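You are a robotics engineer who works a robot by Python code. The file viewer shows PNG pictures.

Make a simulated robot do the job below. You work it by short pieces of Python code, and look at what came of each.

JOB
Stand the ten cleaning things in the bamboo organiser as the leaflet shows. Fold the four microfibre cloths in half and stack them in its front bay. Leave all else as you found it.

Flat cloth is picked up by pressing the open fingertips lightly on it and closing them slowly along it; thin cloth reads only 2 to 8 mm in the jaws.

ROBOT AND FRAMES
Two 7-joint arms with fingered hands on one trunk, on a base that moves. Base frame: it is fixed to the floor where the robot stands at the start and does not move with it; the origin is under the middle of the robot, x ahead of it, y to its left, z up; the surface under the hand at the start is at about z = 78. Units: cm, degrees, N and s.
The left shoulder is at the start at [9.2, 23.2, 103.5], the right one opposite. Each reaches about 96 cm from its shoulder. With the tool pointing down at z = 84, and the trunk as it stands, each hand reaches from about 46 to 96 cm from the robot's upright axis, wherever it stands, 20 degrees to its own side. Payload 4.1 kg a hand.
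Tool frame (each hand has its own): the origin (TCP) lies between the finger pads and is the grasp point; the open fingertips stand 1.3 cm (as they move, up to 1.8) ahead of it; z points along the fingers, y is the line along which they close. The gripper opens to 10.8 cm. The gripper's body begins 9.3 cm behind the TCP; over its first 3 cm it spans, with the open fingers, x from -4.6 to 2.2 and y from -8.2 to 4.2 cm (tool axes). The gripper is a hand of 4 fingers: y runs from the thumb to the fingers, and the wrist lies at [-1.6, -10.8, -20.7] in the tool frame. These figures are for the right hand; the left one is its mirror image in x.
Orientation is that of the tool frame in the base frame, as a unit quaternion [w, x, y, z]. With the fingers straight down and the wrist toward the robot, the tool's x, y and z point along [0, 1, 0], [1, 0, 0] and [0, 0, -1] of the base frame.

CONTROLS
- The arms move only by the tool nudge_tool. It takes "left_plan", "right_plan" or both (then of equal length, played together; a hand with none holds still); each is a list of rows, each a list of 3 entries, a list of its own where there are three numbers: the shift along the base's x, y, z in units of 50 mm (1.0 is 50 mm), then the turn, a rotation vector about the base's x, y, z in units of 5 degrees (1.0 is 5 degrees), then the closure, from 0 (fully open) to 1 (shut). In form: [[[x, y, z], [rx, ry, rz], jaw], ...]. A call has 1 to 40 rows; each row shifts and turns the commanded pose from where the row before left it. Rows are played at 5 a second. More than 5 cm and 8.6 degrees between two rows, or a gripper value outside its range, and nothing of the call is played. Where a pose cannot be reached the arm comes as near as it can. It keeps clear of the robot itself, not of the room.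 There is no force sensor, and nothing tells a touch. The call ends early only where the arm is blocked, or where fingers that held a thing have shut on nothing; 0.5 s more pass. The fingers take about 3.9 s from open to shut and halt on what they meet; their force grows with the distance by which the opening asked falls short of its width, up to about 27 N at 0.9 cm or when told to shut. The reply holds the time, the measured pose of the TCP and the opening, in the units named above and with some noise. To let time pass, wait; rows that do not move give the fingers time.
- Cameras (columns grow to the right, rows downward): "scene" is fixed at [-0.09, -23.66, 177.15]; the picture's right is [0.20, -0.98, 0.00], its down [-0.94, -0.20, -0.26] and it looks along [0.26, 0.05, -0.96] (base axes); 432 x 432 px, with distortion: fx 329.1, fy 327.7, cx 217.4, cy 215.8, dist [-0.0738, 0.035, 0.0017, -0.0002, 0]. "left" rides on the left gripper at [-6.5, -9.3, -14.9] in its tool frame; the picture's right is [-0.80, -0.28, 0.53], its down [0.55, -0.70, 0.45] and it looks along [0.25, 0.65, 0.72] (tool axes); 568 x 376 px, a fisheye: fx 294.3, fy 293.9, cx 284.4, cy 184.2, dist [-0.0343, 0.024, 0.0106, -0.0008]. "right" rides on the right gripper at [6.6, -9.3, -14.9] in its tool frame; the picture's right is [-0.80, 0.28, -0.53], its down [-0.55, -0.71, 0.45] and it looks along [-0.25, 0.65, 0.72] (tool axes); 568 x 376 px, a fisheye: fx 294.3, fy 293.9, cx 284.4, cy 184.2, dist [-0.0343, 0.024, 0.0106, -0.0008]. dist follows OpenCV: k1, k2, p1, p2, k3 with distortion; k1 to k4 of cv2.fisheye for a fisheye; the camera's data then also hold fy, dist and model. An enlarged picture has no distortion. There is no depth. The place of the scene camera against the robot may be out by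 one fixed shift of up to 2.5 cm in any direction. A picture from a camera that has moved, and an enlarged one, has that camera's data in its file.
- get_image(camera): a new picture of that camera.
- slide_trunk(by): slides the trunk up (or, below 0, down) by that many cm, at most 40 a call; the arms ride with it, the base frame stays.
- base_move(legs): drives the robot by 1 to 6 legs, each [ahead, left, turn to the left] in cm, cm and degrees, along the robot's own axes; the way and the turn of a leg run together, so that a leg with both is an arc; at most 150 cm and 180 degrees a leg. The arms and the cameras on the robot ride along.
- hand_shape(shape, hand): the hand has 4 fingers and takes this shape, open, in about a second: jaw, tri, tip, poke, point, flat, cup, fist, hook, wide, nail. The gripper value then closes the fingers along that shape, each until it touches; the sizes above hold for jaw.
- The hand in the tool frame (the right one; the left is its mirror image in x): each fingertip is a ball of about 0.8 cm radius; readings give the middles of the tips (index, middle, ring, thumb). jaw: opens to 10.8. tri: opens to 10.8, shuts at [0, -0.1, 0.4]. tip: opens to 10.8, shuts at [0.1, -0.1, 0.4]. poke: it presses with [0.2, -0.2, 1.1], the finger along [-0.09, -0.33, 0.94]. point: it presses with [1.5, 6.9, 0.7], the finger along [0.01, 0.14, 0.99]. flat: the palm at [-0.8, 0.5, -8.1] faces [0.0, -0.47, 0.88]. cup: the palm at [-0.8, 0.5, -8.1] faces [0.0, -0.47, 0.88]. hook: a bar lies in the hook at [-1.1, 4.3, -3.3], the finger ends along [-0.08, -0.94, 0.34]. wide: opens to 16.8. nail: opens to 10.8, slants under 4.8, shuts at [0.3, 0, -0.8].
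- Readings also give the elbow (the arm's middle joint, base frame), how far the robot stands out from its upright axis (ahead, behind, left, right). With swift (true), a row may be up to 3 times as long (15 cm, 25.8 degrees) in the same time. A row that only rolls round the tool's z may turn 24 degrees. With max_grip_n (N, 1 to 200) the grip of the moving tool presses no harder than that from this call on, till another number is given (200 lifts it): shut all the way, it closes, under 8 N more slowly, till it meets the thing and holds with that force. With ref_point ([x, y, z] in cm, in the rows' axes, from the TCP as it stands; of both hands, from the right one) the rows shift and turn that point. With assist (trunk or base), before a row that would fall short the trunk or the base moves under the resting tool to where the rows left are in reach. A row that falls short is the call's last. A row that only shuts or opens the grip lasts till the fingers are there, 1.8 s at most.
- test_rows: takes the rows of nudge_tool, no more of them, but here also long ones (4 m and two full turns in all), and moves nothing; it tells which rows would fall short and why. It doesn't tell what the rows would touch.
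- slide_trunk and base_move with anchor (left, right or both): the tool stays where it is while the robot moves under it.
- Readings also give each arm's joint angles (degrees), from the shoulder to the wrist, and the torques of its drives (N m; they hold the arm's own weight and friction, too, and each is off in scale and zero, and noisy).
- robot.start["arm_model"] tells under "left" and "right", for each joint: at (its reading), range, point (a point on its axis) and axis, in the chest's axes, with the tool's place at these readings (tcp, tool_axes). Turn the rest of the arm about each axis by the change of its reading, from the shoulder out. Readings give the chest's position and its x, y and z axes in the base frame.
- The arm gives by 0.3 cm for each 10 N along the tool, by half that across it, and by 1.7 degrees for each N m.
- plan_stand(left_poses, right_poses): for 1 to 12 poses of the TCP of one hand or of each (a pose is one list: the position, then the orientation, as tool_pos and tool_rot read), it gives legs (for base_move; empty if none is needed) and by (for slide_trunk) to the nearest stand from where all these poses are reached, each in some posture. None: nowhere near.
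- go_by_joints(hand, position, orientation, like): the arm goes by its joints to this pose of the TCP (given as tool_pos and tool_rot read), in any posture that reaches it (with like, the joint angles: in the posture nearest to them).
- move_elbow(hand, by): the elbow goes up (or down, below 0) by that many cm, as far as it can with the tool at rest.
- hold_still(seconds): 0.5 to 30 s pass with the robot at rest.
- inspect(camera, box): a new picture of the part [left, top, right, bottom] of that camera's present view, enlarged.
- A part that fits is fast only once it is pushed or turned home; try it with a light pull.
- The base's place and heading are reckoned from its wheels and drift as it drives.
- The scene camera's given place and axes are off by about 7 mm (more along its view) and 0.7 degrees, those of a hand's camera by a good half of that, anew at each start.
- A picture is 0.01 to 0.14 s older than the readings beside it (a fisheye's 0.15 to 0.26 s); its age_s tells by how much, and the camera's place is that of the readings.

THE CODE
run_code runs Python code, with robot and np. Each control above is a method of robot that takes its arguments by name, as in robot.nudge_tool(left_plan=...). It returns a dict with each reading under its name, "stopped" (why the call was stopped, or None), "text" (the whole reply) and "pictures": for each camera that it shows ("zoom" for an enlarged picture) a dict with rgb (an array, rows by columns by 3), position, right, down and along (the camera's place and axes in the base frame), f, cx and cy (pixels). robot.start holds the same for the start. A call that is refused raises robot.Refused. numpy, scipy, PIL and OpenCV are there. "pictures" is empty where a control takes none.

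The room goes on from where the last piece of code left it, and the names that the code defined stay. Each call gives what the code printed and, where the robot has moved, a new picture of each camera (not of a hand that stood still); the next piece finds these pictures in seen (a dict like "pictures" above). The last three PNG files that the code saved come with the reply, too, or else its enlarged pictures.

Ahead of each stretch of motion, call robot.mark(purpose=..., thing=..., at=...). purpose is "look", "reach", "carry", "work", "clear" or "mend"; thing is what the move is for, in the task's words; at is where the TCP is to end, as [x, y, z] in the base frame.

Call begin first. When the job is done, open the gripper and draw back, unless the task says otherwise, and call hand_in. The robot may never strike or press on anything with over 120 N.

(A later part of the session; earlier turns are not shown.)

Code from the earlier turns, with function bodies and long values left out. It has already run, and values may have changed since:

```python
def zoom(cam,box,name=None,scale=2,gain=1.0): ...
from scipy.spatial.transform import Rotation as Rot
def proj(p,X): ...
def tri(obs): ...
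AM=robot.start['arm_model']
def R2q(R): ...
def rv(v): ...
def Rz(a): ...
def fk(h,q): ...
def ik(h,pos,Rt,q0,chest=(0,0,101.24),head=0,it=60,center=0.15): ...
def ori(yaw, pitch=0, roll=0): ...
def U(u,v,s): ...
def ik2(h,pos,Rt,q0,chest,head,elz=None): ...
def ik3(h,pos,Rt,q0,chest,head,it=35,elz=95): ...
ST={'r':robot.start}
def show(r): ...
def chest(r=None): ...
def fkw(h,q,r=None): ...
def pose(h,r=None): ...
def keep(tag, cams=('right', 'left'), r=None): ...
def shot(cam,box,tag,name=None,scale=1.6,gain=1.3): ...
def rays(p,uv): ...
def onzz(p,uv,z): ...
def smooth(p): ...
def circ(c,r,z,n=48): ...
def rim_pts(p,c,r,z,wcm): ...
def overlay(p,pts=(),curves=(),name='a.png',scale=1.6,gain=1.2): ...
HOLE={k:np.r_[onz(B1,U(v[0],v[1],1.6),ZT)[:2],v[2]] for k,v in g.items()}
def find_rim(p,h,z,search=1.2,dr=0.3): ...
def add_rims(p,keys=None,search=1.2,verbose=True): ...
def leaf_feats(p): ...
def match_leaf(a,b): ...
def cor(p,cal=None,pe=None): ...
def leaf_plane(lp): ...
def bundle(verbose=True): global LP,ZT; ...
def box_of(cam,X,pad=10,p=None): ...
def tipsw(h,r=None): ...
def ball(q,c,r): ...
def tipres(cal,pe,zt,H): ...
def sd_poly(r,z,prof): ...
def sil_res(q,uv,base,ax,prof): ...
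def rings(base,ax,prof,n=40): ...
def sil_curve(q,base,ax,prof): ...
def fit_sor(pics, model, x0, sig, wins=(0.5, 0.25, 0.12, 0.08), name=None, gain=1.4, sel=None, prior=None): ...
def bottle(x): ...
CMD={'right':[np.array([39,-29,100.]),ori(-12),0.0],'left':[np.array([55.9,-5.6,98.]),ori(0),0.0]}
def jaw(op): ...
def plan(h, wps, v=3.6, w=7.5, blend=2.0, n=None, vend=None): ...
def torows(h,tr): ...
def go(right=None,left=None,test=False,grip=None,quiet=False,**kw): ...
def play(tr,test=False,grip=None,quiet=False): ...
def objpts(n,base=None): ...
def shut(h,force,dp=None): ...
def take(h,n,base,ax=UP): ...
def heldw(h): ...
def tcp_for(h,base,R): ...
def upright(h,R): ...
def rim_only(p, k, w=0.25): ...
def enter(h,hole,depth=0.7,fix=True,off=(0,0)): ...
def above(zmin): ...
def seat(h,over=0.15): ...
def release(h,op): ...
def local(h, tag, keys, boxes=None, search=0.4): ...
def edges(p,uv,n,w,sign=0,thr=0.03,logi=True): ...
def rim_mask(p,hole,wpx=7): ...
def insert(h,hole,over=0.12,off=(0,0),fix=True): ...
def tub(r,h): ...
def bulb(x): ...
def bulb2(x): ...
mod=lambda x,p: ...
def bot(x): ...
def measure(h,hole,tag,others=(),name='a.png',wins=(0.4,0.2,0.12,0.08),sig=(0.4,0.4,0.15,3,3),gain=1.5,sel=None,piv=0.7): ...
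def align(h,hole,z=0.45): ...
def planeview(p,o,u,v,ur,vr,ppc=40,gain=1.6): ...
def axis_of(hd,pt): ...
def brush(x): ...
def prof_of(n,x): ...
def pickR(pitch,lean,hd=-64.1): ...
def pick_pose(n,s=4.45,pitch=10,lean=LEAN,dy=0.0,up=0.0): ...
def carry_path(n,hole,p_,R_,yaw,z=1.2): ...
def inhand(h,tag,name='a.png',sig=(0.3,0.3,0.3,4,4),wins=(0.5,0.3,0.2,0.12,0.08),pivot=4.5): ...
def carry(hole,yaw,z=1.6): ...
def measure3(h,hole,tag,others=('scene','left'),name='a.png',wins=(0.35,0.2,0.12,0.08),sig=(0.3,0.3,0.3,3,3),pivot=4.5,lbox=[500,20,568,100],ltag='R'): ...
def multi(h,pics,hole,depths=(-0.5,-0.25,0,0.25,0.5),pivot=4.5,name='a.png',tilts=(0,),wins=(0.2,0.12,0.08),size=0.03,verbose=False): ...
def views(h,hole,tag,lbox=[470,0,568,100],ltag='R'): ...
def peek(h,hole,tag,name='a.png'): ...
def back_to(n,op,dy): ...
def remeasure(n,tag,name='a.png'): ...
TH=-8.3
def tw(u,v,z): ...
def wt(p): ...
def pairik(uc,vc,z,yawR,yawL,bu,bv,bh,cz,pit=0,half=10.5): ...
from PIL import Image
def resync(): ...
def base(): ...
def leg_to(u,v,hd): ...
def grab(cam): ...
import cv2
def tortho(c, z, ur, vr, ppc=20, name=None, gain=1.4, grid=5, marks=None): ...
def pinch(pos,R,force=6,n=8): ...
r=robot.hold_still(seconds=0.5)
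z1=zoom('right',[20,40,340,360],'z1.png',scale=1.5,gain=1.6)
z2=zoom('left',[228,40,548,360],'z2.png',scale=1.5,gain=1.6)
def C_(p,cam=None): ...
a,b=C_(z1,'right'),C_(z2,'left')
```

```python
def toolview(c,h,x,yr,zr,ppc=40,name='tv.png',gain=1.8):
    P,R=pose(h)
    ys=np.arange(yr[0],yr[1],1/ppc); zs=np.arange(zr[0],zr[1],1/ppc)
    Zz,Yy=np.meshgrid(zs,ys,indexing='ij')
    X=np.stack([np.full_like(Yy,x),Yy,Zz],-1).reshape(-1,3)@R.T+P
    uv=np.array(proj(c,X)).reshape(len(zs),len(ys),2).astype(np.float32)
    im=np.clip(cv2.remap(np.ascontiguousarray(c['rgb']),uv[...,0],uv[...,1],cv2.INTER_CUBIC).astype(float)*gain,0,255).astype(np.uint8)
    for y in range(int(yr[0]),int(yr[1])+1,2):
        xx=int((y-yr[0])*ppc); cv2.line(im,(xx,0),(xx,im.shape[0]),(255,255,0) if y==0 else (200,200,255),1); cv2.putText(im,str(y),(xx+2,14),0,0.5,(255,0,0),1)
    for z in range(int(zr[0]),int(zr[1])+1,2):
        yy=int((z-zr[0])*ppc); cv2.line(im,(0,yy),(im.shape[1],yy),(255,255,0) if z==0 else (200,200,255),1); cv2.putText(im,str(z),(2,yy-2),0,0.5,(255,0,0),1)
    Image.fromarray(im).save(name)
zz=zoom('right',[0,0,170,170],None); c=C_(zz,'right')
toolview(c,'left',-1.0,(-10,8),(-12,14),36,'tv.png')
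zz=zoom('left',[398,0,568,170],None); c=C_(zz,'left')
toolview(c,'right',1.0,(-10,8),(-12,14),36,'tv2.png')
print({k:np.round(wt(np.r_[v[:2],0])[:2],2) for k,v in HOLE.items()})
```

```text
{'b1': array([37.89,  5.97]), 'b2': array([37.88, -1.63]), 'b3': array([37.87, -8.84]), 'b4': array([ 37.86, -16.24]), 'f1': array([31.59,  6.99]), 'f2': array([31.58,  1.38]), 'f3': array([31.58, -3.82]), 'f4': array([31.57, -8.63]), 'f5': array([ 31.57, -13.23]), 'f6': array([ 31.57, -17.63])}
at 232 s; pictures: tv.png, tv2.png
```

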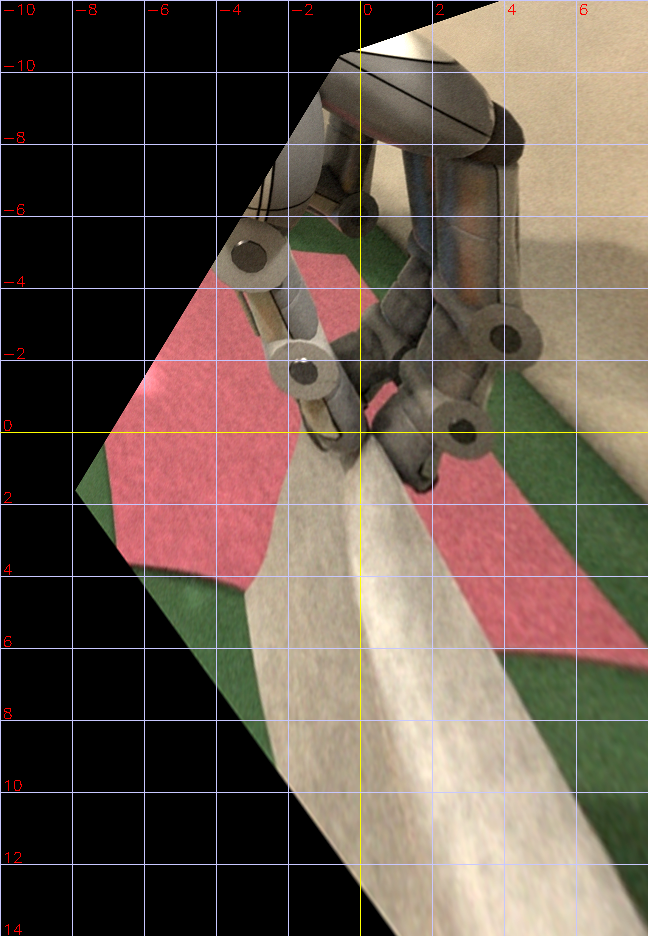

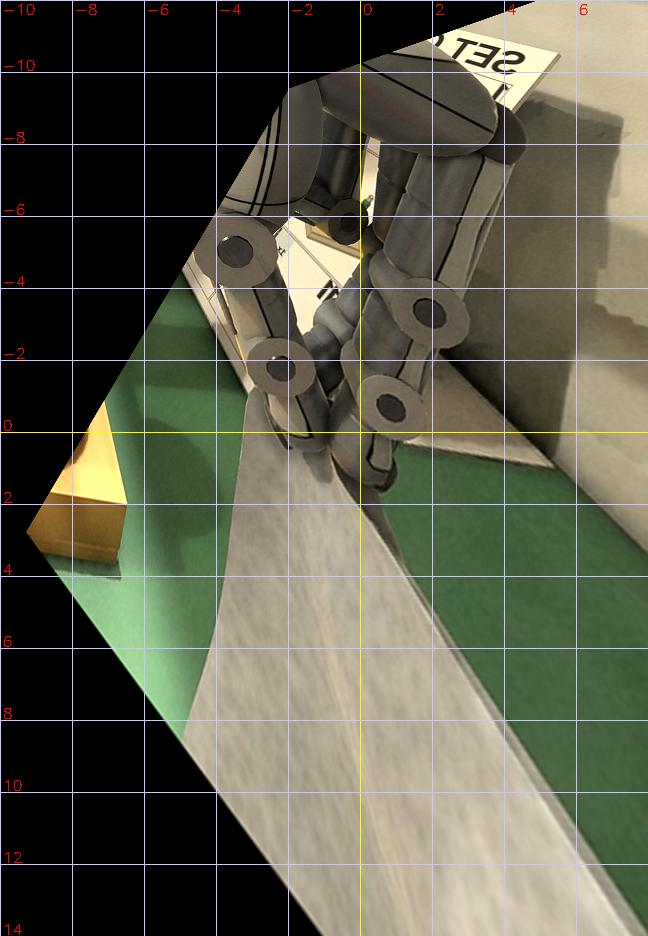

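```python
WR=[(tw(38,17.6,95.8),ori(TH,7),1.0),(tw(27,15.3,95.5),ori(TH,3),1.0)]
WL=[(tw(37.1,38.7,95.8),ori(TH,7),1.0),(tw(26.1,36.4,95.5),ori(TH,3),1.0)]
go(right=WR,left=WL,v=2.8,test=True)
r=ST['r']; ch=np.array(r['chest position']); hd=base()[2]
for h,W in (('right',WR),('left',WL)):
    q,e,m,P=ik3(h,W[-1][0],W[-1][1],r[h+'_joint angles'],ch,hd); print(h,np.round(q),e,m,np.round(wt(P[3]),0))
print(pairik(9.5,-5.4,92,0,0,-35,-10,0,92.3,pit=3))
print(pairik(26,-5.4,81,0,0,-35,-10,0,92.3,pit=20))
print([ (j['range']) for j in robot.start['arm_model']['right']['joints']] if 'joints' in robot.start['arm_model']['right'] else robot.start['arm_model']['right'].keys())
```

```text
9 rows: every row is in reach
left fingertips at the last pose, as now bent (base frame): [[32.0, 31.3, 95.2], [31.9, 33.3, 95.4], [30.6, 35.2, 102.6], [30.6, 32.2, 95.4]]
right fingertips at the last pose, as now bent (base frame): [[29.0, 12.3, 95.3], [28.5, 10.2, 95.2], [27.7, 8.8, 102.6], [27.8, 11.5, 95.2]]
right [130.  61. -88. 120. -87.  79. -93.] 1.976050329075662e-14 24.1835750017504 [ 12. -19. 121.]
left [ 125.   76.  -85.  126.  -87.   80. -103.] 1.2446350740136502e-14 18.29910606827319 [  8.  71. 117.]

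   right e0.0 m 19 [128.  60. -89. 125. -90.  78. -87.] elb [ -3. -50. 121.] fe [  3. -17. 116.]
   left  e0.0 m 14 [123.  76. -86. 130. -91.  78. -98.] elb [ -8.  39. 117.] fe [  2.   8. 116.]

   right e0.0 m 27 [ 115.   50. -100.  117. -129.   71.  -74.] elb [  5. -46. 114.] fe [ 12. -16. 102.]
   left  e0.0 m 21 [ 106.   65.  -93.  123. -132.   69.  -85.] elb [  1.  36. 110.] fe [ 12.   6. 102.]
dict_keys(['at', 'range', 'point', 'axis', 'slides', 'tcp', 'tool_axes'])
at 232 s; pictures: scene
```

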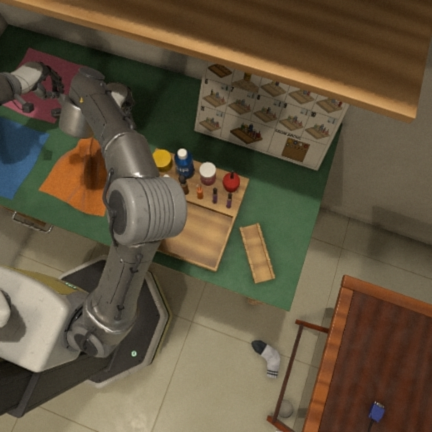

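```python
robot.mark(purpose='carry',thing='grey microfibre cloth',at=[float(x) for x in np.round(tw(11,-16.5,95.5),1)])
go(right=WR,left=WL,v=2.8)
r=robot.base_move(legs=[leg_to(-35.5,-10,0)]); ST['r']=r
show(r); resync()
print(wt(np.r_[base()[:2],0]),wt(CMD['left'][0]),wt(CMD['right'][0]))
cl=grab('left'); cr=grab('right')
_=tortho(cl,81.1,(5,45),(-27,15),22,'o1.png',1.3)
_=tortho(cr,81.1,(5,45),(-27,15),22,'o2.png',1.3)
```

```text
t 235.4 right at [28.97 11.32 95.58] err [0.04 0.08 0.08] rot err [ 0.2 -0.1  0. ] open 0.0 q [ 151   58 -114  120  -79   60  -96] elb [2.7, -16.2, 128.0]
t 235.4 left at [30.95 32.4  95.53] err [-0.13  0.15  0.03] rot err [-0.1 -0.3  0. ] open 0.65 q [ 112   75  -66  126  -90   90 -102] elb [20.8, 68.8, 113.4]
t 238.7 stopped None base [-36.84, -4.81, -8.4] chest [-36.49, -4.81, 92.27]
left [10.17, 3.44, 95.52] [0.022, 0.758, 0.652, 0.019] open 0.65 tri q [111.4, 74.9, -66.0, 126.3, -89.6, 89.7, -102.4] elbow [0.2, 39.9, 113.4]
right [7.99, -17.63, 95.56] [0.019, 0.758, 0.652, 0.019] open 0.0 tri q [150.8, 58.4, -114.3, 119.8, -78.8, 60.5, -95.7] elbow [-18.4, -45.1, 128.0]
[-35.76 -10.08   0.  ] [ 9.57  4.87 95.52] [ 10.45 -16.29  95.56]
at 240 s; pictures: scene, right, left, o1.png, o2.png
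```

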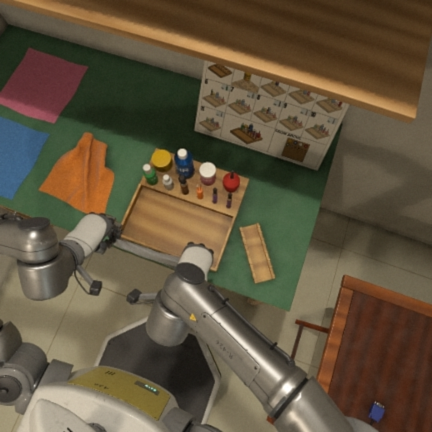

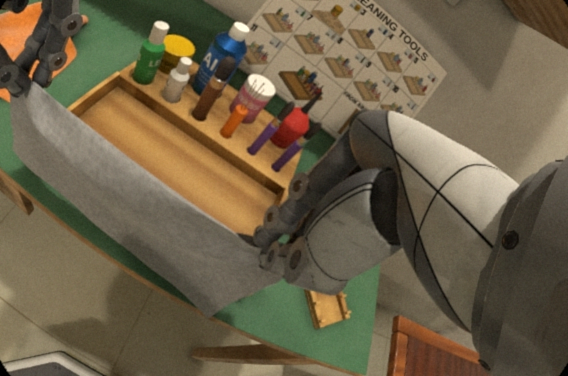

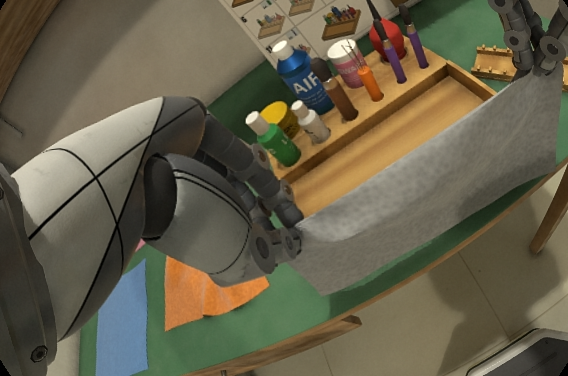

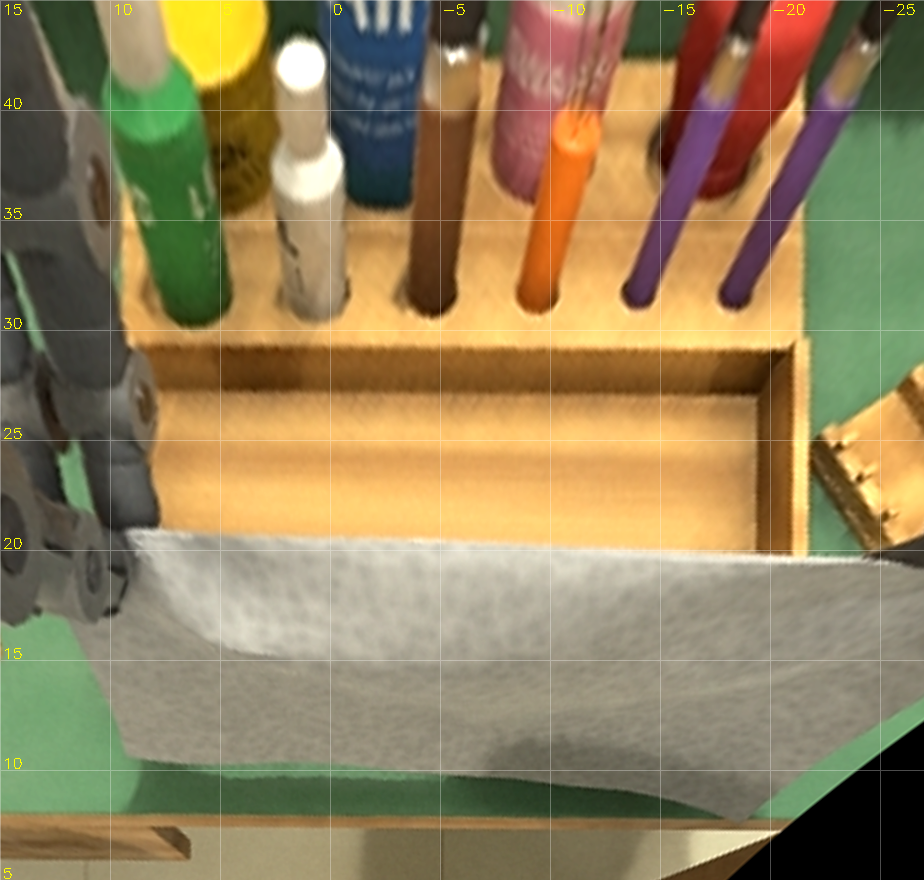

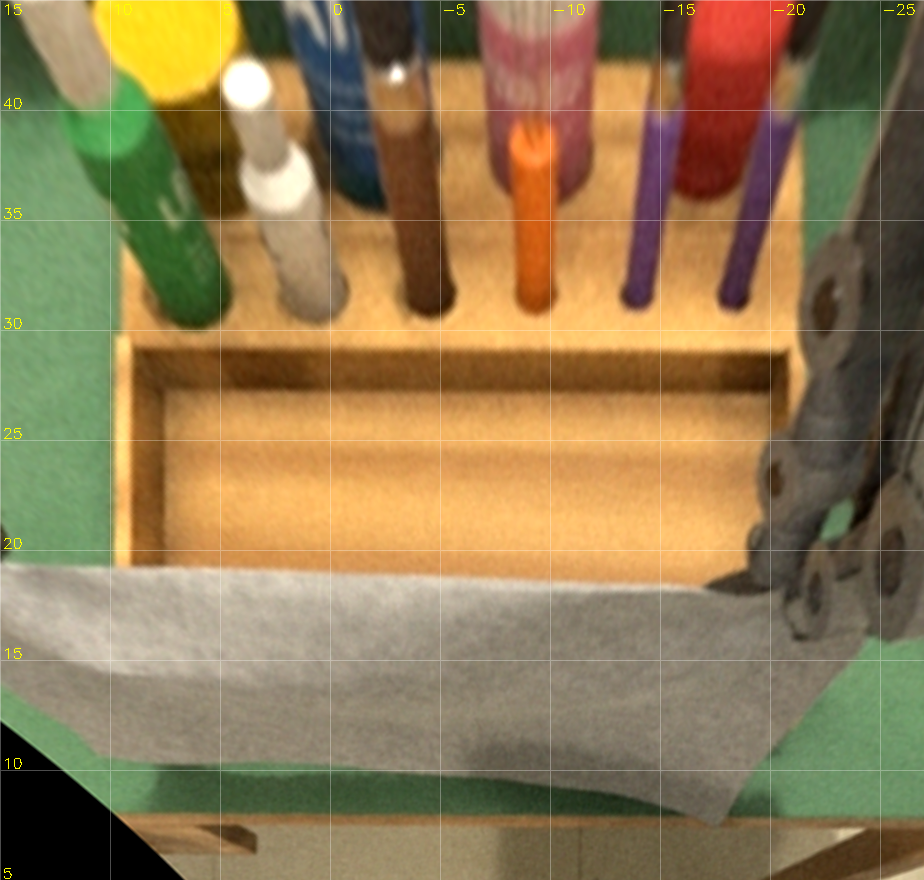

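```python
def lay_path(ufar,vR,vL,dz=0.0,duR=0.55,duL=-0.35,pend=20,back=2.9):
    un=ufar-16.0
    pts=[(un-3.2,92.6+dz*0.3,3),(un+1.5,91.4+dz*0.5,5),(un+6.5,87.9+dz,11),(un+10.6,83.2+dz,pend-2),(ufar-back,81.0+dz,pend)]
    WR=[(tw(u+duR,vR,z),ori(TH,p),1.0) for u,z,p in pts]
    WL=[(tw(u+duL,vL,z),ori(TH,p),1.0) for u,z,p in pts]
    return WR,WL
WR,WL=lay_path(29.3,-17.15,3.95)
robot.mark(purpose='carry',thing='grey microfibre cloth',at=[float(x) for x in np.round(WR[-1][0],1)])
go(right=WR,left=WL,v=1.4,blend=1.5)
r=robot.hold_still(seconds=0.5); ST['r']=r
cl=grab('left'); cr=grab('right')
z1=zoom('right',[20,40,340,360],'z1.png',scale=1.5,gain=1.3)
z2=zoom('left',[228,40,548,360],'z2.png',scale=1.5,gain=1.3)
z3=zoom('scene',[110,150,250,290],'z3.png',scale=2,gain=1.2)
```

```text
t 244.3 right at [ 24.15 -20.87  81.06] err [-0.04 -0.01  0.06] rot err [-0.   0.1 -0. ] open 0.0 q [ 131   43 -120  116 -126   56  -63] elb [-5.0, -40.1, 121.0]
t 244.3 left at [26.28  0.13 81.  ] err [-0.07 -0.02  0.  ] rot err [-0.1  0.2 -0. ] open 0.65 q [  94   65  -77  123 -133   76  -93] elb [7.1, 36.6, 104.6]
at 245 s; pictures: scene, right, left, z1.png, z2.png, z3.png
```

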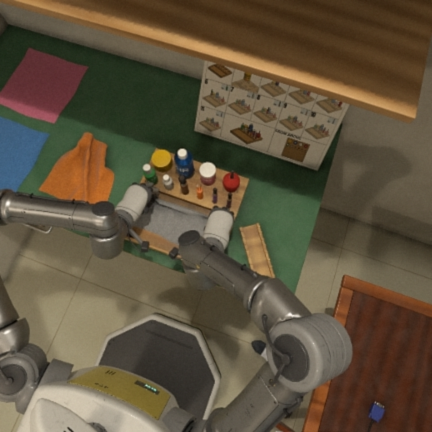

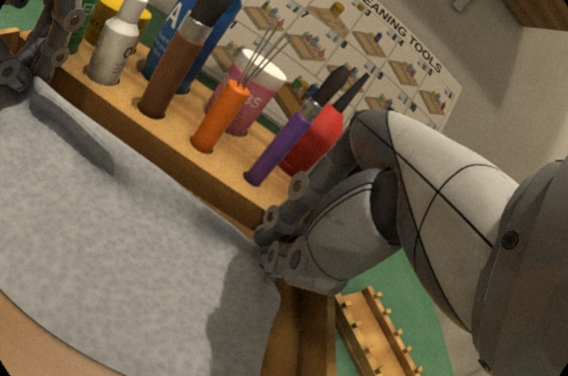

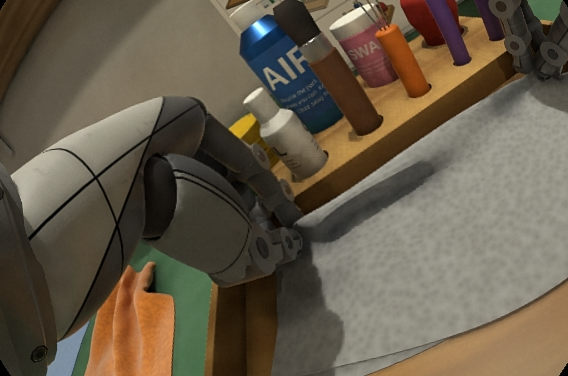

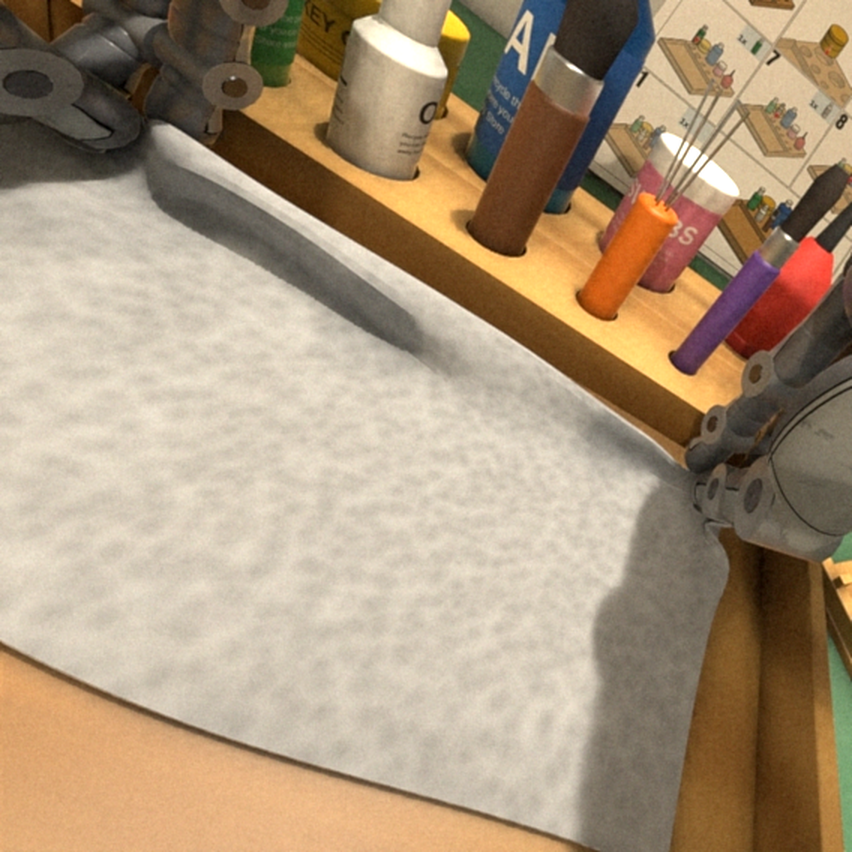

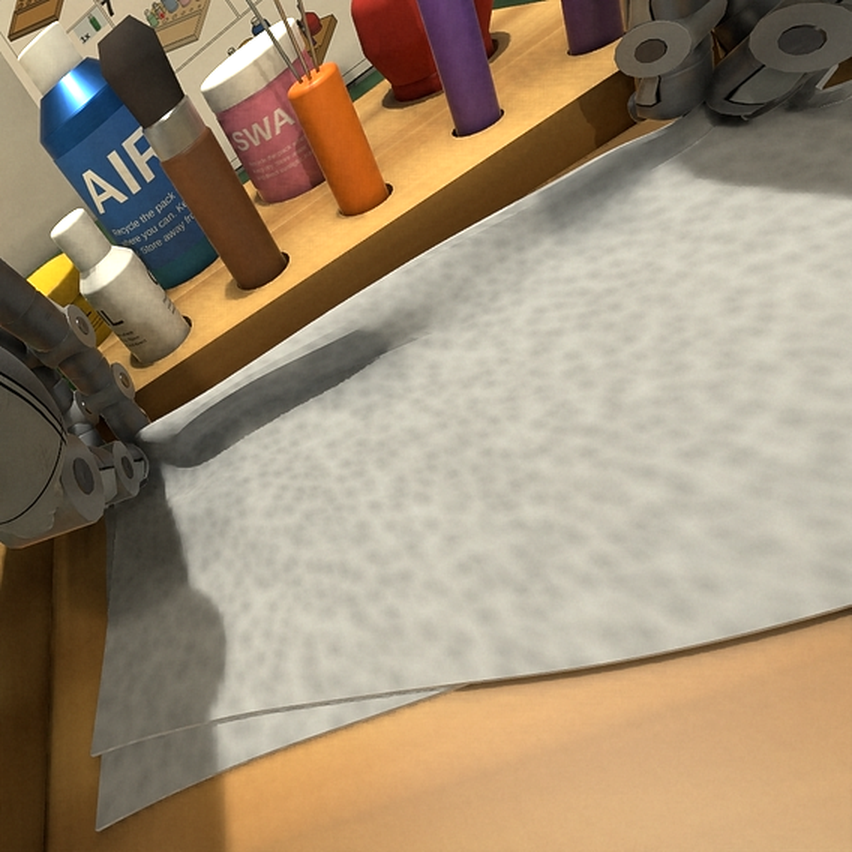

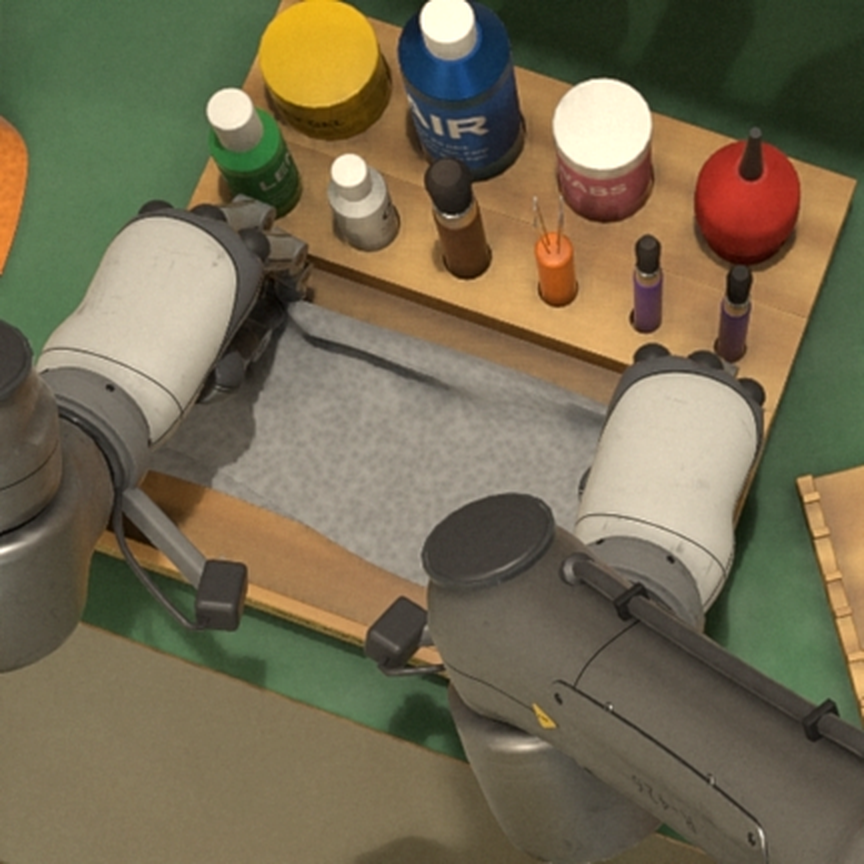

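```python
def let_go(op=1.8):
    tr={}
    for h in ('right','left'):
        p,R,_=CMD[h]; b=Rz(TH)@np.array([-1.0,0,0])
        tr[h]=[(p+b*0.3+[0,0,0.2],R,jaw(1.3)),(p+b*0.6+[0,0,0.45],R,jaw(op)),(p+b*0.7+[0,0,0.6],R,jaw(op)),(p+b*0.8+[0,0,1.0],R,jaw(op)),(p+b*1.0+[0,0,2.0],R,jaw(op)),(p+b*1.4+[0,0,3.3],R,jaw(op+0.4))]
    return tr
tr=let_go()
for h,v in (('right',-17.15),('left',3.95)):
    keep=list(CMD[h]); CMD[h]=list(tr[h][-1])
    tr[h]+=plan(h,[(tw(20,v,90),ori(TH,5),jaw(4))],v=2.5,n=6)
    CMD[h]=keep
robot.mark(purpose='clear',thing='grey microfibre cloth',at=[float(x) for x in np.round(tr['right'][-1][0],1)])
play(tr)
r=robot.hold_still(seconds=0.5); ST['r']=r
cl=grab('left'); cr=grab('right')
_=tortho(cl,79.2,(8,36),(-25,13),24,'o1.png',1.2)
_=tortho(cr,79.2,(8,36),(-25,13),24,'o2.png',1.2)
z3=zoom('scene',[110,150,250,290],'z3.png',scale=2,gain=1.2)
```

```text
t 247.7 right at [ 17.33 -19.86  90.  ] err [ 0.02 -0.    0.  ] rot err [-0.1 -0.   0.3] open 3.91 q [ 141   53 -119  112  -90   52  -96] elb [-12.4, -43.9, 125.3]
t 247.7 left at [20.32  0.97 90.03] err [-0.04 -0.05  0.03] rot err [0.1 0.3 0. ] open 3.76 q [ 103   69  -71  116 -103   82 -107] elb [4.4, 37.4, 109.7]
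at 248 s; pictures: scene, right, left, o1.png, o2.png, z3.png
```

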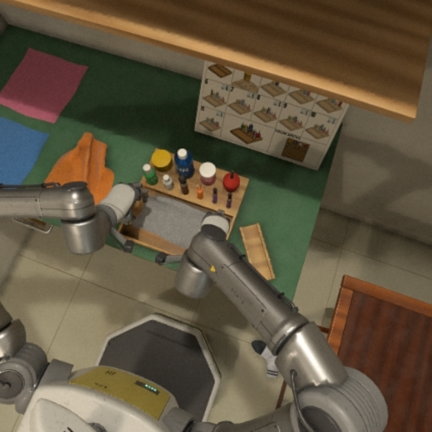

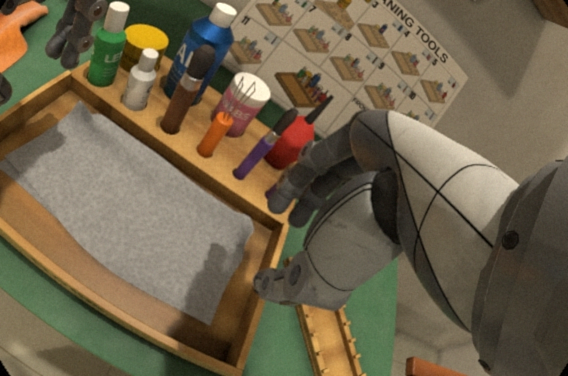

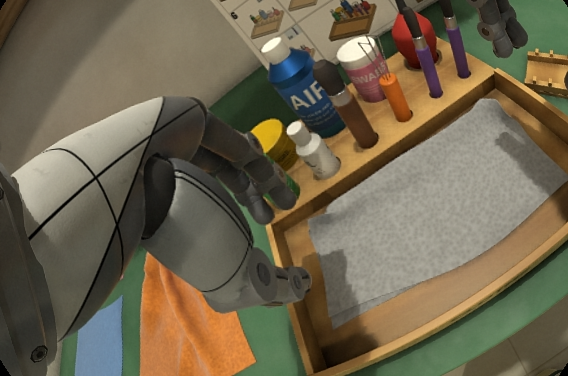

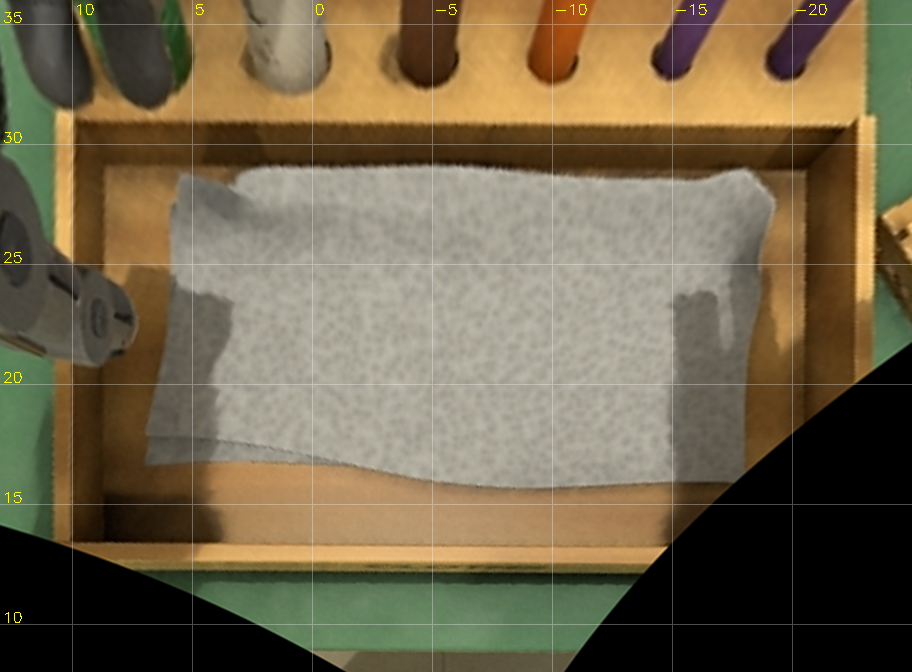

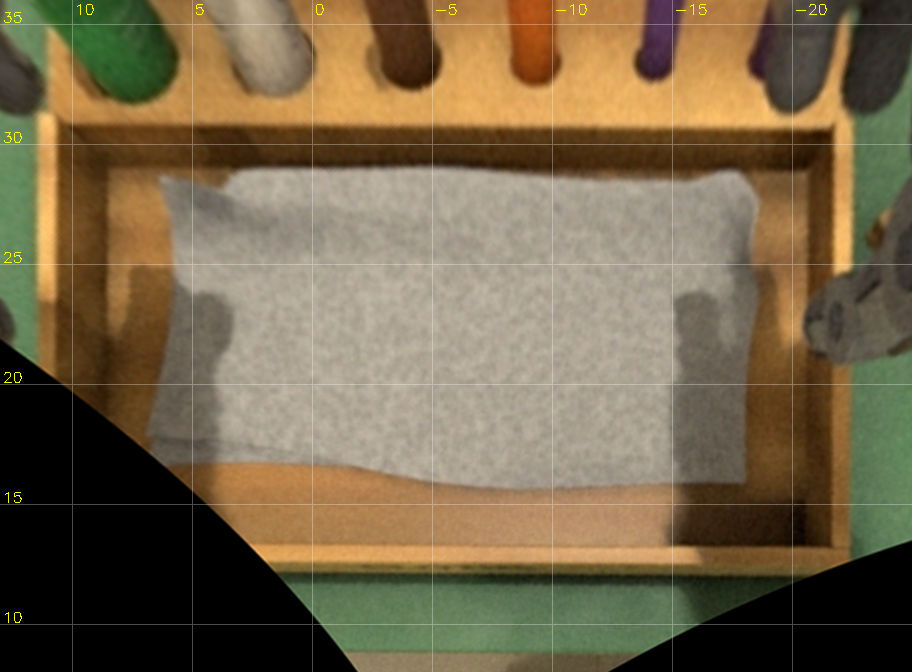

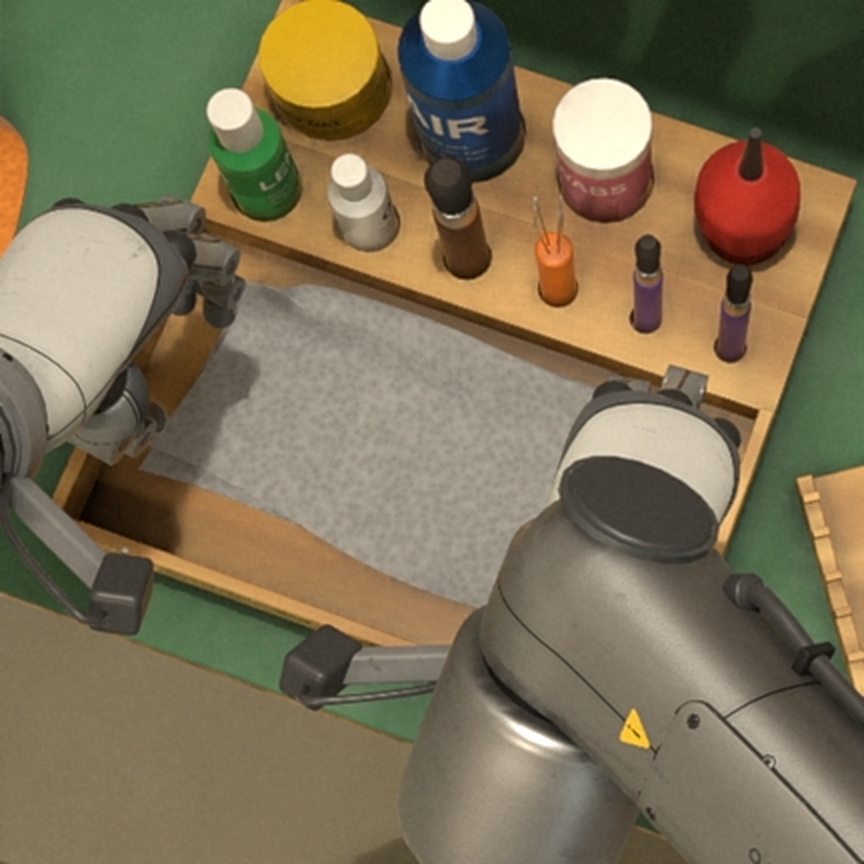

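```python
r=ST['r']; qL0=np.array(r['left_joint angles']); qR0=np.array(r['right_joint angles'])
def stand_eval(h,u,v,z,yaw,bu,bv,bh,q0,pit=0):
    ch=tw(bu,bv,92.27)
    q,e,m,P=ik3(h,tw(u,v,z),ori(TH+yaw,pit),q0,ch,TH+bh)
    return q,e,m,P
q,e,m,P=stand_eval('left',20,3.95,90,0,-35.76,-10.08,0,qL0,5); print(np.round(q),np.round(P,1))
import itertools,time
t0=time.time()
def scan(uc,vc,bus,bvs,bhs,yaws):
    out=[]
    for bu,bv,bh,y in itertools.product(bus,bvs,bhs,yaws):
        q,e,m,P=stand_eval('left',uc,vc+10.5,79.3,y,bu,bv,bh,qL0)
        ev=wt(P[3])[1]
        if e<0.05 and m>10 and ev<75.5:
            q2,e2,m2,P2=stand_eval('right',uc,vc-10.5,79.3,y,bu,bv,bh,qR0)
            if e2<0.05 and m2>8: out.append((y,bu,bv,bh,round(m),round(m2),round(ev,1),np.round(q).astype(int).tolist(),np.round(q2).astype(int).tolist()))
    return out
o=scan(24.05,59.7,(-32,-26,-20),(8,14,20,26),(15,25,35,45),(0,8))
for x in o: print(x)
print(time.time()-t0)
```

```text
[ 115.   69.  -88.  115. -100.   72. -105.] [[-27.8  10.8  92.3]
 [-24.9  16.9  95.2]
 [-17.4  23.6 100.8]
 [  2.   36.7 114.2]
 [  7.3  27.1 115.2]
 [  8.1   4.4 109.7]
 [ 11.8   3.9 105.6]]
0.9925506114959717
at 248 s; pictures: none, as the robot has not moved
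```

```python
for bu,bv,bh in ((-28,12,38),(-28,12,25),(-22,10,38),(-34,16,35),(-28,20,20),(-20,0,45),(-30,5,40)):
    for y in (0,10,20):
        q,e,m,P=stand_eval('left',24.05,70.2,79.3,y,bu,bv,bh,qL0)
        q2,e2,m2,P2=stand_eval('right',24.05,49.2,79.3,0,bu,bv,bh,qR0)
        print((bu,bv,bh),y,'L',np.round(q).astype(int),round(e,2),round(m),np.round(wt(P[3])).astype(int),np.round(wt(P[4])).astype(int),'R',round(e2,2),round(m2))
print(AM['left']['range'] if isinstance(AM['left'],dict) else AM)
```

```text
(-28, 12, 38) 0 L [  80   48  -60   63  -89   62 -188] 0.0 -16 [-20  71  95] [-10  75  96] R 0.0 35
(-28, 12, 38) 10 L [  86   50  -72   67  -90   57 -173] 0.0 -1 [-20  71  98] [-10  75  99] R 0.0 35
(-28, 12, 38) 20 L [  92   51  -83   69  -91   54 -157] 0.0 15 [-20  70 102] [ -9  74 102] R 0.0 35
(-28, 12, 25) 0 L [  70   68  -55   77  -89   62 -182] 0.0 -10 [-19  74  95] [-9 78 96] R 0.0 37
(-28, 12, 25) 10 L [  81   71  -73   80  -90   55 -167] 0.0 5 [-20  74 100] [ -9  77 100] R 0.0 37
(-28, 12, 25) 20 L [  89   72  -85   83  -93   53 -151] 0.0 21 [-19  73 103] [ -9  75 103] R 0.0 37
(-22, 10, 38) 0 L [  75   56  -57   72  -89   63 -188] 0.0 -16 [-19  71  94] [-9 76 96] R 0.0 34
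(-22, 10, 38) 10 L [  82   59  -69   76  -90   57 -173] 0.0 -1 [-20  71  98] [-10  75  99] R 0.0 34
(-22, 10, 38) 20 L [  91   60  -83   79  -91   53 -157] 0.0 15 [-20  70 102] [ -9  74 102] R 0.0 34
(-34, 16, 35) 0 L [  83   44  -64   58  -90   60 -185] 0.0 -13 [-20  73  96] [-9 77 97] R 0.0 37
(-34, 16, 35) 10 L [  89   46  -76   61  -90   56 -169] 0.0 3 [-20  73  99] [ -9  76 100] R 0.0 37
(-34, 16, 35) 20 L [  94   46  -85   64  -91   54 -154] 0.0 18 [-20  72 102] [ -9  75 102] R 0.0 37
(-28, 20, 20) 0 L [  79   77  -71   92  -90   54 -165] 0.0 7 [-18  82 100] [ -7  83 101] R 0.0 39
(-28, 20, 20) 10 L [  89   78  -84   95  -94   53 -149] 0.0 23 [-18  81 104] [ -7  81 104] R 0.0 39
(-28, 20, 20) 20 L [  91   77  -84   97 -101   58 -134] 0.0 38 [-17  81 104] [ -6  80 104] R 0.0 39
(-20, 0, 45) 0 L [  77   42  -50   45  -88   69 -211] 0.0 -39 [-16  59  93] [-9 66 94] R 0.0 32
(-20, 0, 45) 10 L [  78   45  -54   51  -91   65 -197] 0.0 -25 [-18  59  93] [-9 66 95] R 0.0 32
(-20, 0, 45) 20 L [  83   48  -67   56  -90   59 -181] 0.0 -9 [-19  59  97] [-10  66  98] R 0.0 32
(-30, 5, 40) 0 L [  82   37  -55   38  -88   65 -207] 0.0 -35 [-18  61  94] [-9 68 95] R 0.0 35
(-30, 5, 40) 10 L [  83   40  -62   44  -90   61 -192] 0.0 -20 [-19  62  95] [-10  68  96] R 0.0 35
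(-30, 5, 40) 20 L [  87   42  -72   48  -90   57 -176] 0.0 -4 [-19  62  98] [-10  68  99] R 0.0 35
[[-66.0, 170.0], [-23.0, 147.0], [-147.0, 147.0], [2.0, 144.0], [-164.0, 164.0], [-115.0, 115.0], [-172.0, 172.0]]
at 248 s; pictures: none, as the robot has not moved
```

```python
def swivel(h,pos,Rt,q0,ch,head,zs):
    # follow the self-motion to given elbow heights
    from scipy.optimize import least_squares
    out=[];q=np.array(q0,float)
    Rc=Rz(head)
    for z in zs:
        def f(q):
            p,R,P,A=fk(h,q)
            return np.r_[Rc@p+ch-pos, 30*Rot.from_matrix((Rc@R)@Rt.T).as_rotvec(), 0.3*((Rc@P[3]+ch)[2]-z)]
        s=least_squares(f,q); q=s.x
        p,R,P,A=fk(h,q); Pw=P@Rc.T+ch
        rg=np.array(AM[h]['range']); m=np.min(np.minimum(q-rg[:,0],rg[:,1]-q))
        out.append((z,np.round(q).astype(int),round(float(np.abs(s.fun[:6]).max()),2),round(m),np.round(wt(Pw[3])).astype(int),np.round(wt(Pw[4])).astype(int)))
    return out
for name,(uc,vc),stands in (('blue',(24.05,59.7),((-30,20,20),(-30,26,15),(-30,16,28),(-34,30,10))),('pink',(53.2,59.8),((-20,20,20),(-20,28,12),(-20,34,5)))):
  for bu,bv,bh in stands:
    for y in (0,8):
        q,e,m,P=stand_eval('left',uc,vc+10.5,79.3,y,bu,bv,bh,qL0)
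        print(name,(bu,bv,bh),y)
        for o in swivel('left',tw(uc,vc+10.5,79.3),ori(TH+y),q,tw(bu,bv,92.27),TH+bh,(102,110,116)): print('   ',*o)
```

```text
blue (-30, 20, 20) 0
    102 [  85   75  -80   89  -86   51 -167] 0.0 5 [-19  81 102] [ -8  82 102]
    110 [ 109   74 -118   89  -69   34 -172] 0.0 0 [-18  78 110] [ -7  80 108]
    116 [ 125   66 -147   92  -41   19 -190] 0.0 -18 [-16  74 116] [ -6  77 112]
blue (-30, 20, 20) 8
    102 [  85   75  -78   91  -94   54 -153] 0.0 19 [-18  81 102] [ -7  82 102]
    110 [ 109   73 -114   91  -80   38 -155] 0.0 17 [-18  78 110] [ -7  79 108]
    116 [ 124   66 -142   92  -61   23 -164] 0.0 5 [-16  74 116] [ -6  76 112]
blue (-30, 26, 15) 0
    102 [  83   80  -75   99  -94   55 -153] 0.0 19 [-16  87 102] [ -5  86 102]
    110 [ 109   79 -113   99  -84   39 -154] 0.0 18 [-16  84 110] [ -5  84 108]
    116 [ 126   72 -141   99  -69   25 -160] 0.0 6 [-15  80 116] [ -4  81 112]
blue (-30, 26, 15) 8
    102 [  83   79  -74  101 -100   59 -141] 0.0 31 [-16  87 102] [ -5  85 103]
    110 [ 109   78 -110  101  -92   44 -139] 0.0 33 [-15  84 110] [ -5  83 108]
    116 [ 126   72 -136  100  -82   30 -140] 0.0 11 [-14  80 116] [ -4  80 113]
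blue (-30, 16, 28) 0
    102 [  90   64  -86   76  -77   48 -178] 0.0 -6 [-20  76 102] [ -9  79 102]
    110 [ 109   62 -122   79  -51   32 -189] 0.0 -17 [-19  73 110] [ -8  76 108]
    116 [ 123   54 -150   86   -6   18 -221] 0.0 -49 [-16  68 116] [ -7  72 111]
blue (-30, 16, 28) 8
    102 [  89   64  -83   78  -86   51 -164] 0.0 8 [-20  76 102] [ -9  78 102]
    110 [ 109   62 -118   79  -65   34 -170] 0.0 2 [-18  73 110] [ -8  76 108]
    116 [ 122   54 -147   84  -28   18 -193] 0.0 -21 [-16  68 116] [ -7  72 112]
blue (-34, 30, 10) 0
    102 [  83   80  -75   99  -97   57 -147] 0.0 25 [-15  89 102] [ -4  87 102]
    110 [ 109   79 -112   99  -87   41 -147] 0.0 25 [-15  87 110] [ -4  85 108]
    116 [ 126   72 -139   98  -75   27 -150] 0.0 8 [-14  83 116] [ -3  83 113]
blue (-34, 30, 10) 8
    102 [  83   79  -73  100 -103   62 -136] 0.0 36 [-14  89 102] [ -3  87 103]
    110 [ 109   78 -109  100  -95   47 -133] 0.0 38 [-14  86 110] [ -3  85 109]
    116 [ 125   71 -135  100  -86   33 -133] 0.0 12 [-13  82 116] [ -3  82 113]
pink (-20, 20, 20) 0
    102 [  97   44 -109   39  -47   46 -195] 0.0 -23 [  9  69 102] [ 19  74 102]
    110 [ 114   32 -168   56   32   32 -231] 0.0 -59 [ 11  62 110] [ 21  67 108]
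    116 [ 118   27 -178   63   53   32 -244] 0.48 -72 [ 12  58 111] [ 21  64 108]
pink (-20, 20, 20) 8
    102 [  96   44 -103   41  -62   47 -180] 0.0 -8 [  9  69 102] [ 19  74 102]
    110 [ 114   35 -161   54   11   29 -210] 0.0 -38 [ 11  63 110] [ 21  68 108]
    116 [ 119   26 -178   65   49   27 -234] 0.4 -62 [ 12  57 112] [ 21  63 109]
pink (-20, 28, 12) 0
    102 [  92   57  -90   60  -79   50 -170] 0.0 2 [ 10  80 102] [ 21  81 102]
    110 [ 110   53 -133   63  -41   31 -183] 0.0 -11 [ 11  75 110] [ 21  78 108]
    116 [ 123   39 -168   78   33   18 -234] 0.0 -62 [ 13  67 116] [ 22  70 111]
pink (-20, 28, 12) 8
    102 [  92   57  -87   61  -88   53 -157] 0.0 15 [ 10  79 102] [ 21  81 102]
    110 [ 110   53 -129   63  -55   34 -164] 0.0 8 [ 11  75 110] [ 22  77 109]
    116 [ 123   40 -167   75   12   17 -207] 0.0 -35 [ 13  67 116] [ 22  71 112]
pink (-20, 34, 5) 0
    102 [  89   65  -84   72  -91   53 -156] 0.0 16 [ 12  86 102] [ 23  85 102]
    110 [ 109   63 -122   73  -67   36 -160] 0.0 12 [ 12  82 110] [ 23  83 108]
    116 [ 123   53 -155   78  -26   19 -183] 0.0 -11 [ 13  76 116] [ 23  78 112]
pink (-20, 34, 5) 8
    102 [  89   64  -82   74  -98   58 -144] 0.0 28 [ 13  85 102] [ 24  84 103]
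    110 [ 109   62 -118   73  -78   41 -145] 0.0 27 [ 13  82 110] [ 24  82 109]
    116 [ 123   53 -151   76  -46   23 -159] 0.0 -4 [ 13  76 116] [ 24  77 113]
at 248 s; pictures: none, as the robot has not moved
```

```python
def ev(uc,vc,bu,bv,bh,y,ez=100):
    q,e,m,P=stand_eval('left',uc,vc+10,79.3,y,bu,bv,bh,qL0)
    o=swivel('left',tw(uc,vc+10,79.3),ori(TH+y),q,tw(bu,bv,92.27),TH+bh,(ez,))[0]
    q2,e2,m2,P2=stand_eval('right',uc,vc-10.5,79.3,4,bu,bv,bh,qR0)
    return o[3],max(o[4][1]+7.5,o[5][1]+6.3),o[2],round(m2),round(e2,2)
for name,(uc,vc),bus,bvs,bhs in (('blue',(24.05,59.7),(-36,-30),(8,12,16,20),(10,18,26,34)),('pink',(53.2,59.8),(-21,-17),(16,20,24,28),(0,8,16,24))):
    for bu,bv,bh in itertools.product(bus,bvs,bhs):
        m,w,e,m2,e2=ev(uc,vc,bu,bv,bh,14)
        if m>=5 and w<=83.5: print(name,(bu,bv,bh),m,w,e,m2,e2)
```

```text
blue (-36, 12, 10) 11 82.3 0.0 22 0.0
blue (-36, 12, 18) 9 81.3 0.0 33 0.0
blue (-36, 12, 26) 6 80.3 0.0 41 0.0
blue (-36, 16, 26) 13 82.3 0.0 41 0.0
blue (-36, 16, 34) 8 81.3 0.0 39 0.0
blue (-36, 20, 34) 16 83.3 0.0 39 0.0
blue (-30, 8, 10) 6 80.3 0.0 16 0.0
blue (-30, 8, 18) 5 80.3 0.0 27 0.0
blue (-30, 12, 10) 14 83.3 0.0 24 0.0
blue (-30, 12, 18) 13 82.3 0.0 34 0.0
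blue (-30, 12, 26) 11 82.3 0.0 39 0.0
blue (-30, 12, 34) 7 80.3 0.0 38 0.0
blue (-30, 16, 34) 15 83.3 0.0 38 0.0
pink (-21, 16, 0) 7 80.3 0.0 12 5.17
pink (-21, 20, 0) 14 83.3 0.0 13 2.78
pink (-21, 20, 8) 11 82.3 0.0 13 0.0
pink (-21, 20, 16) 6 80.3 0.0 36 0.0
pink (-21, 24, 16) 13 83.3 0.0 45 0.0
pink (-21, 24, 24) 5 80.3 0.0 47 0.0
pink (-21, 28, 24) 12 82.3 0.0 47 0.0
pink (-17, 16, 0) 12 82.3 0.0 10 2.74
pink (-17, 16, 8) 10 81.3 0.0 12 0.0
pink (-17, 16, 16) 6 80.3 0.0 33 0.0
pink (-17, 20, 16) 13 83.3 0.0 41 0.0
pink (-17, 20, 24) 7 81.3 0.0 45 0.0
pink (-17, 24, 24) 14 83.3 0.0 45 0.0
at 248 s; pictures: none, as the robot has not moved
```

```python
robot.mark(purpose='reach',thing='blue microfibre cloth',at=[float(x) for x in np.round(tw(24,49.2,79.2),1)])
r=robot.base_move(legs=[leg_to(-31,10,22)]); ST['r']=r
show(r); resync()
print(wt(np.r_[base()[:2],0]),base()[2]-TH,wt(CMD['left'][0]),wt(CMD['right'][0]))
cl=grab('left'); cr=grab('right')
_=tortho(cl,78.2,(5,50),(40,90),18,'o1.png',1.4)
_=tortho(cr,78.2,(5,50),(40,90),18,'o2.png',1.4)
```

```text
t 250.2 stopped None base [-28.98, 14.38, 13.5] chest [-28.8, 14.55, 92.28]
left [21.56, 41.41, 89.94] [0.027, 0.616, 0.787, 0.032] open 3.76 tri q [102.9, 68.7, -71.3, 116.6, -103.1, 82.1, -106.8] elbow [-7.0, 69.1, 109.7]
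right [26.59, 20.91, 89.97] [0.028, 0.614, 0.788, 0.034] open 3.91 tri q [141.1, 53.3, -119.2, 112.1, -89.5, 52.3, -95.7] elbow [8.2, -12.7, 125.3]
[-30.75  10.05   0.  ] 21.8 [15.36 44.09 89.94] [23.29 24.53 89.97]
at 250 s; pictures: scene, right, left, o1.png, o2.png
```

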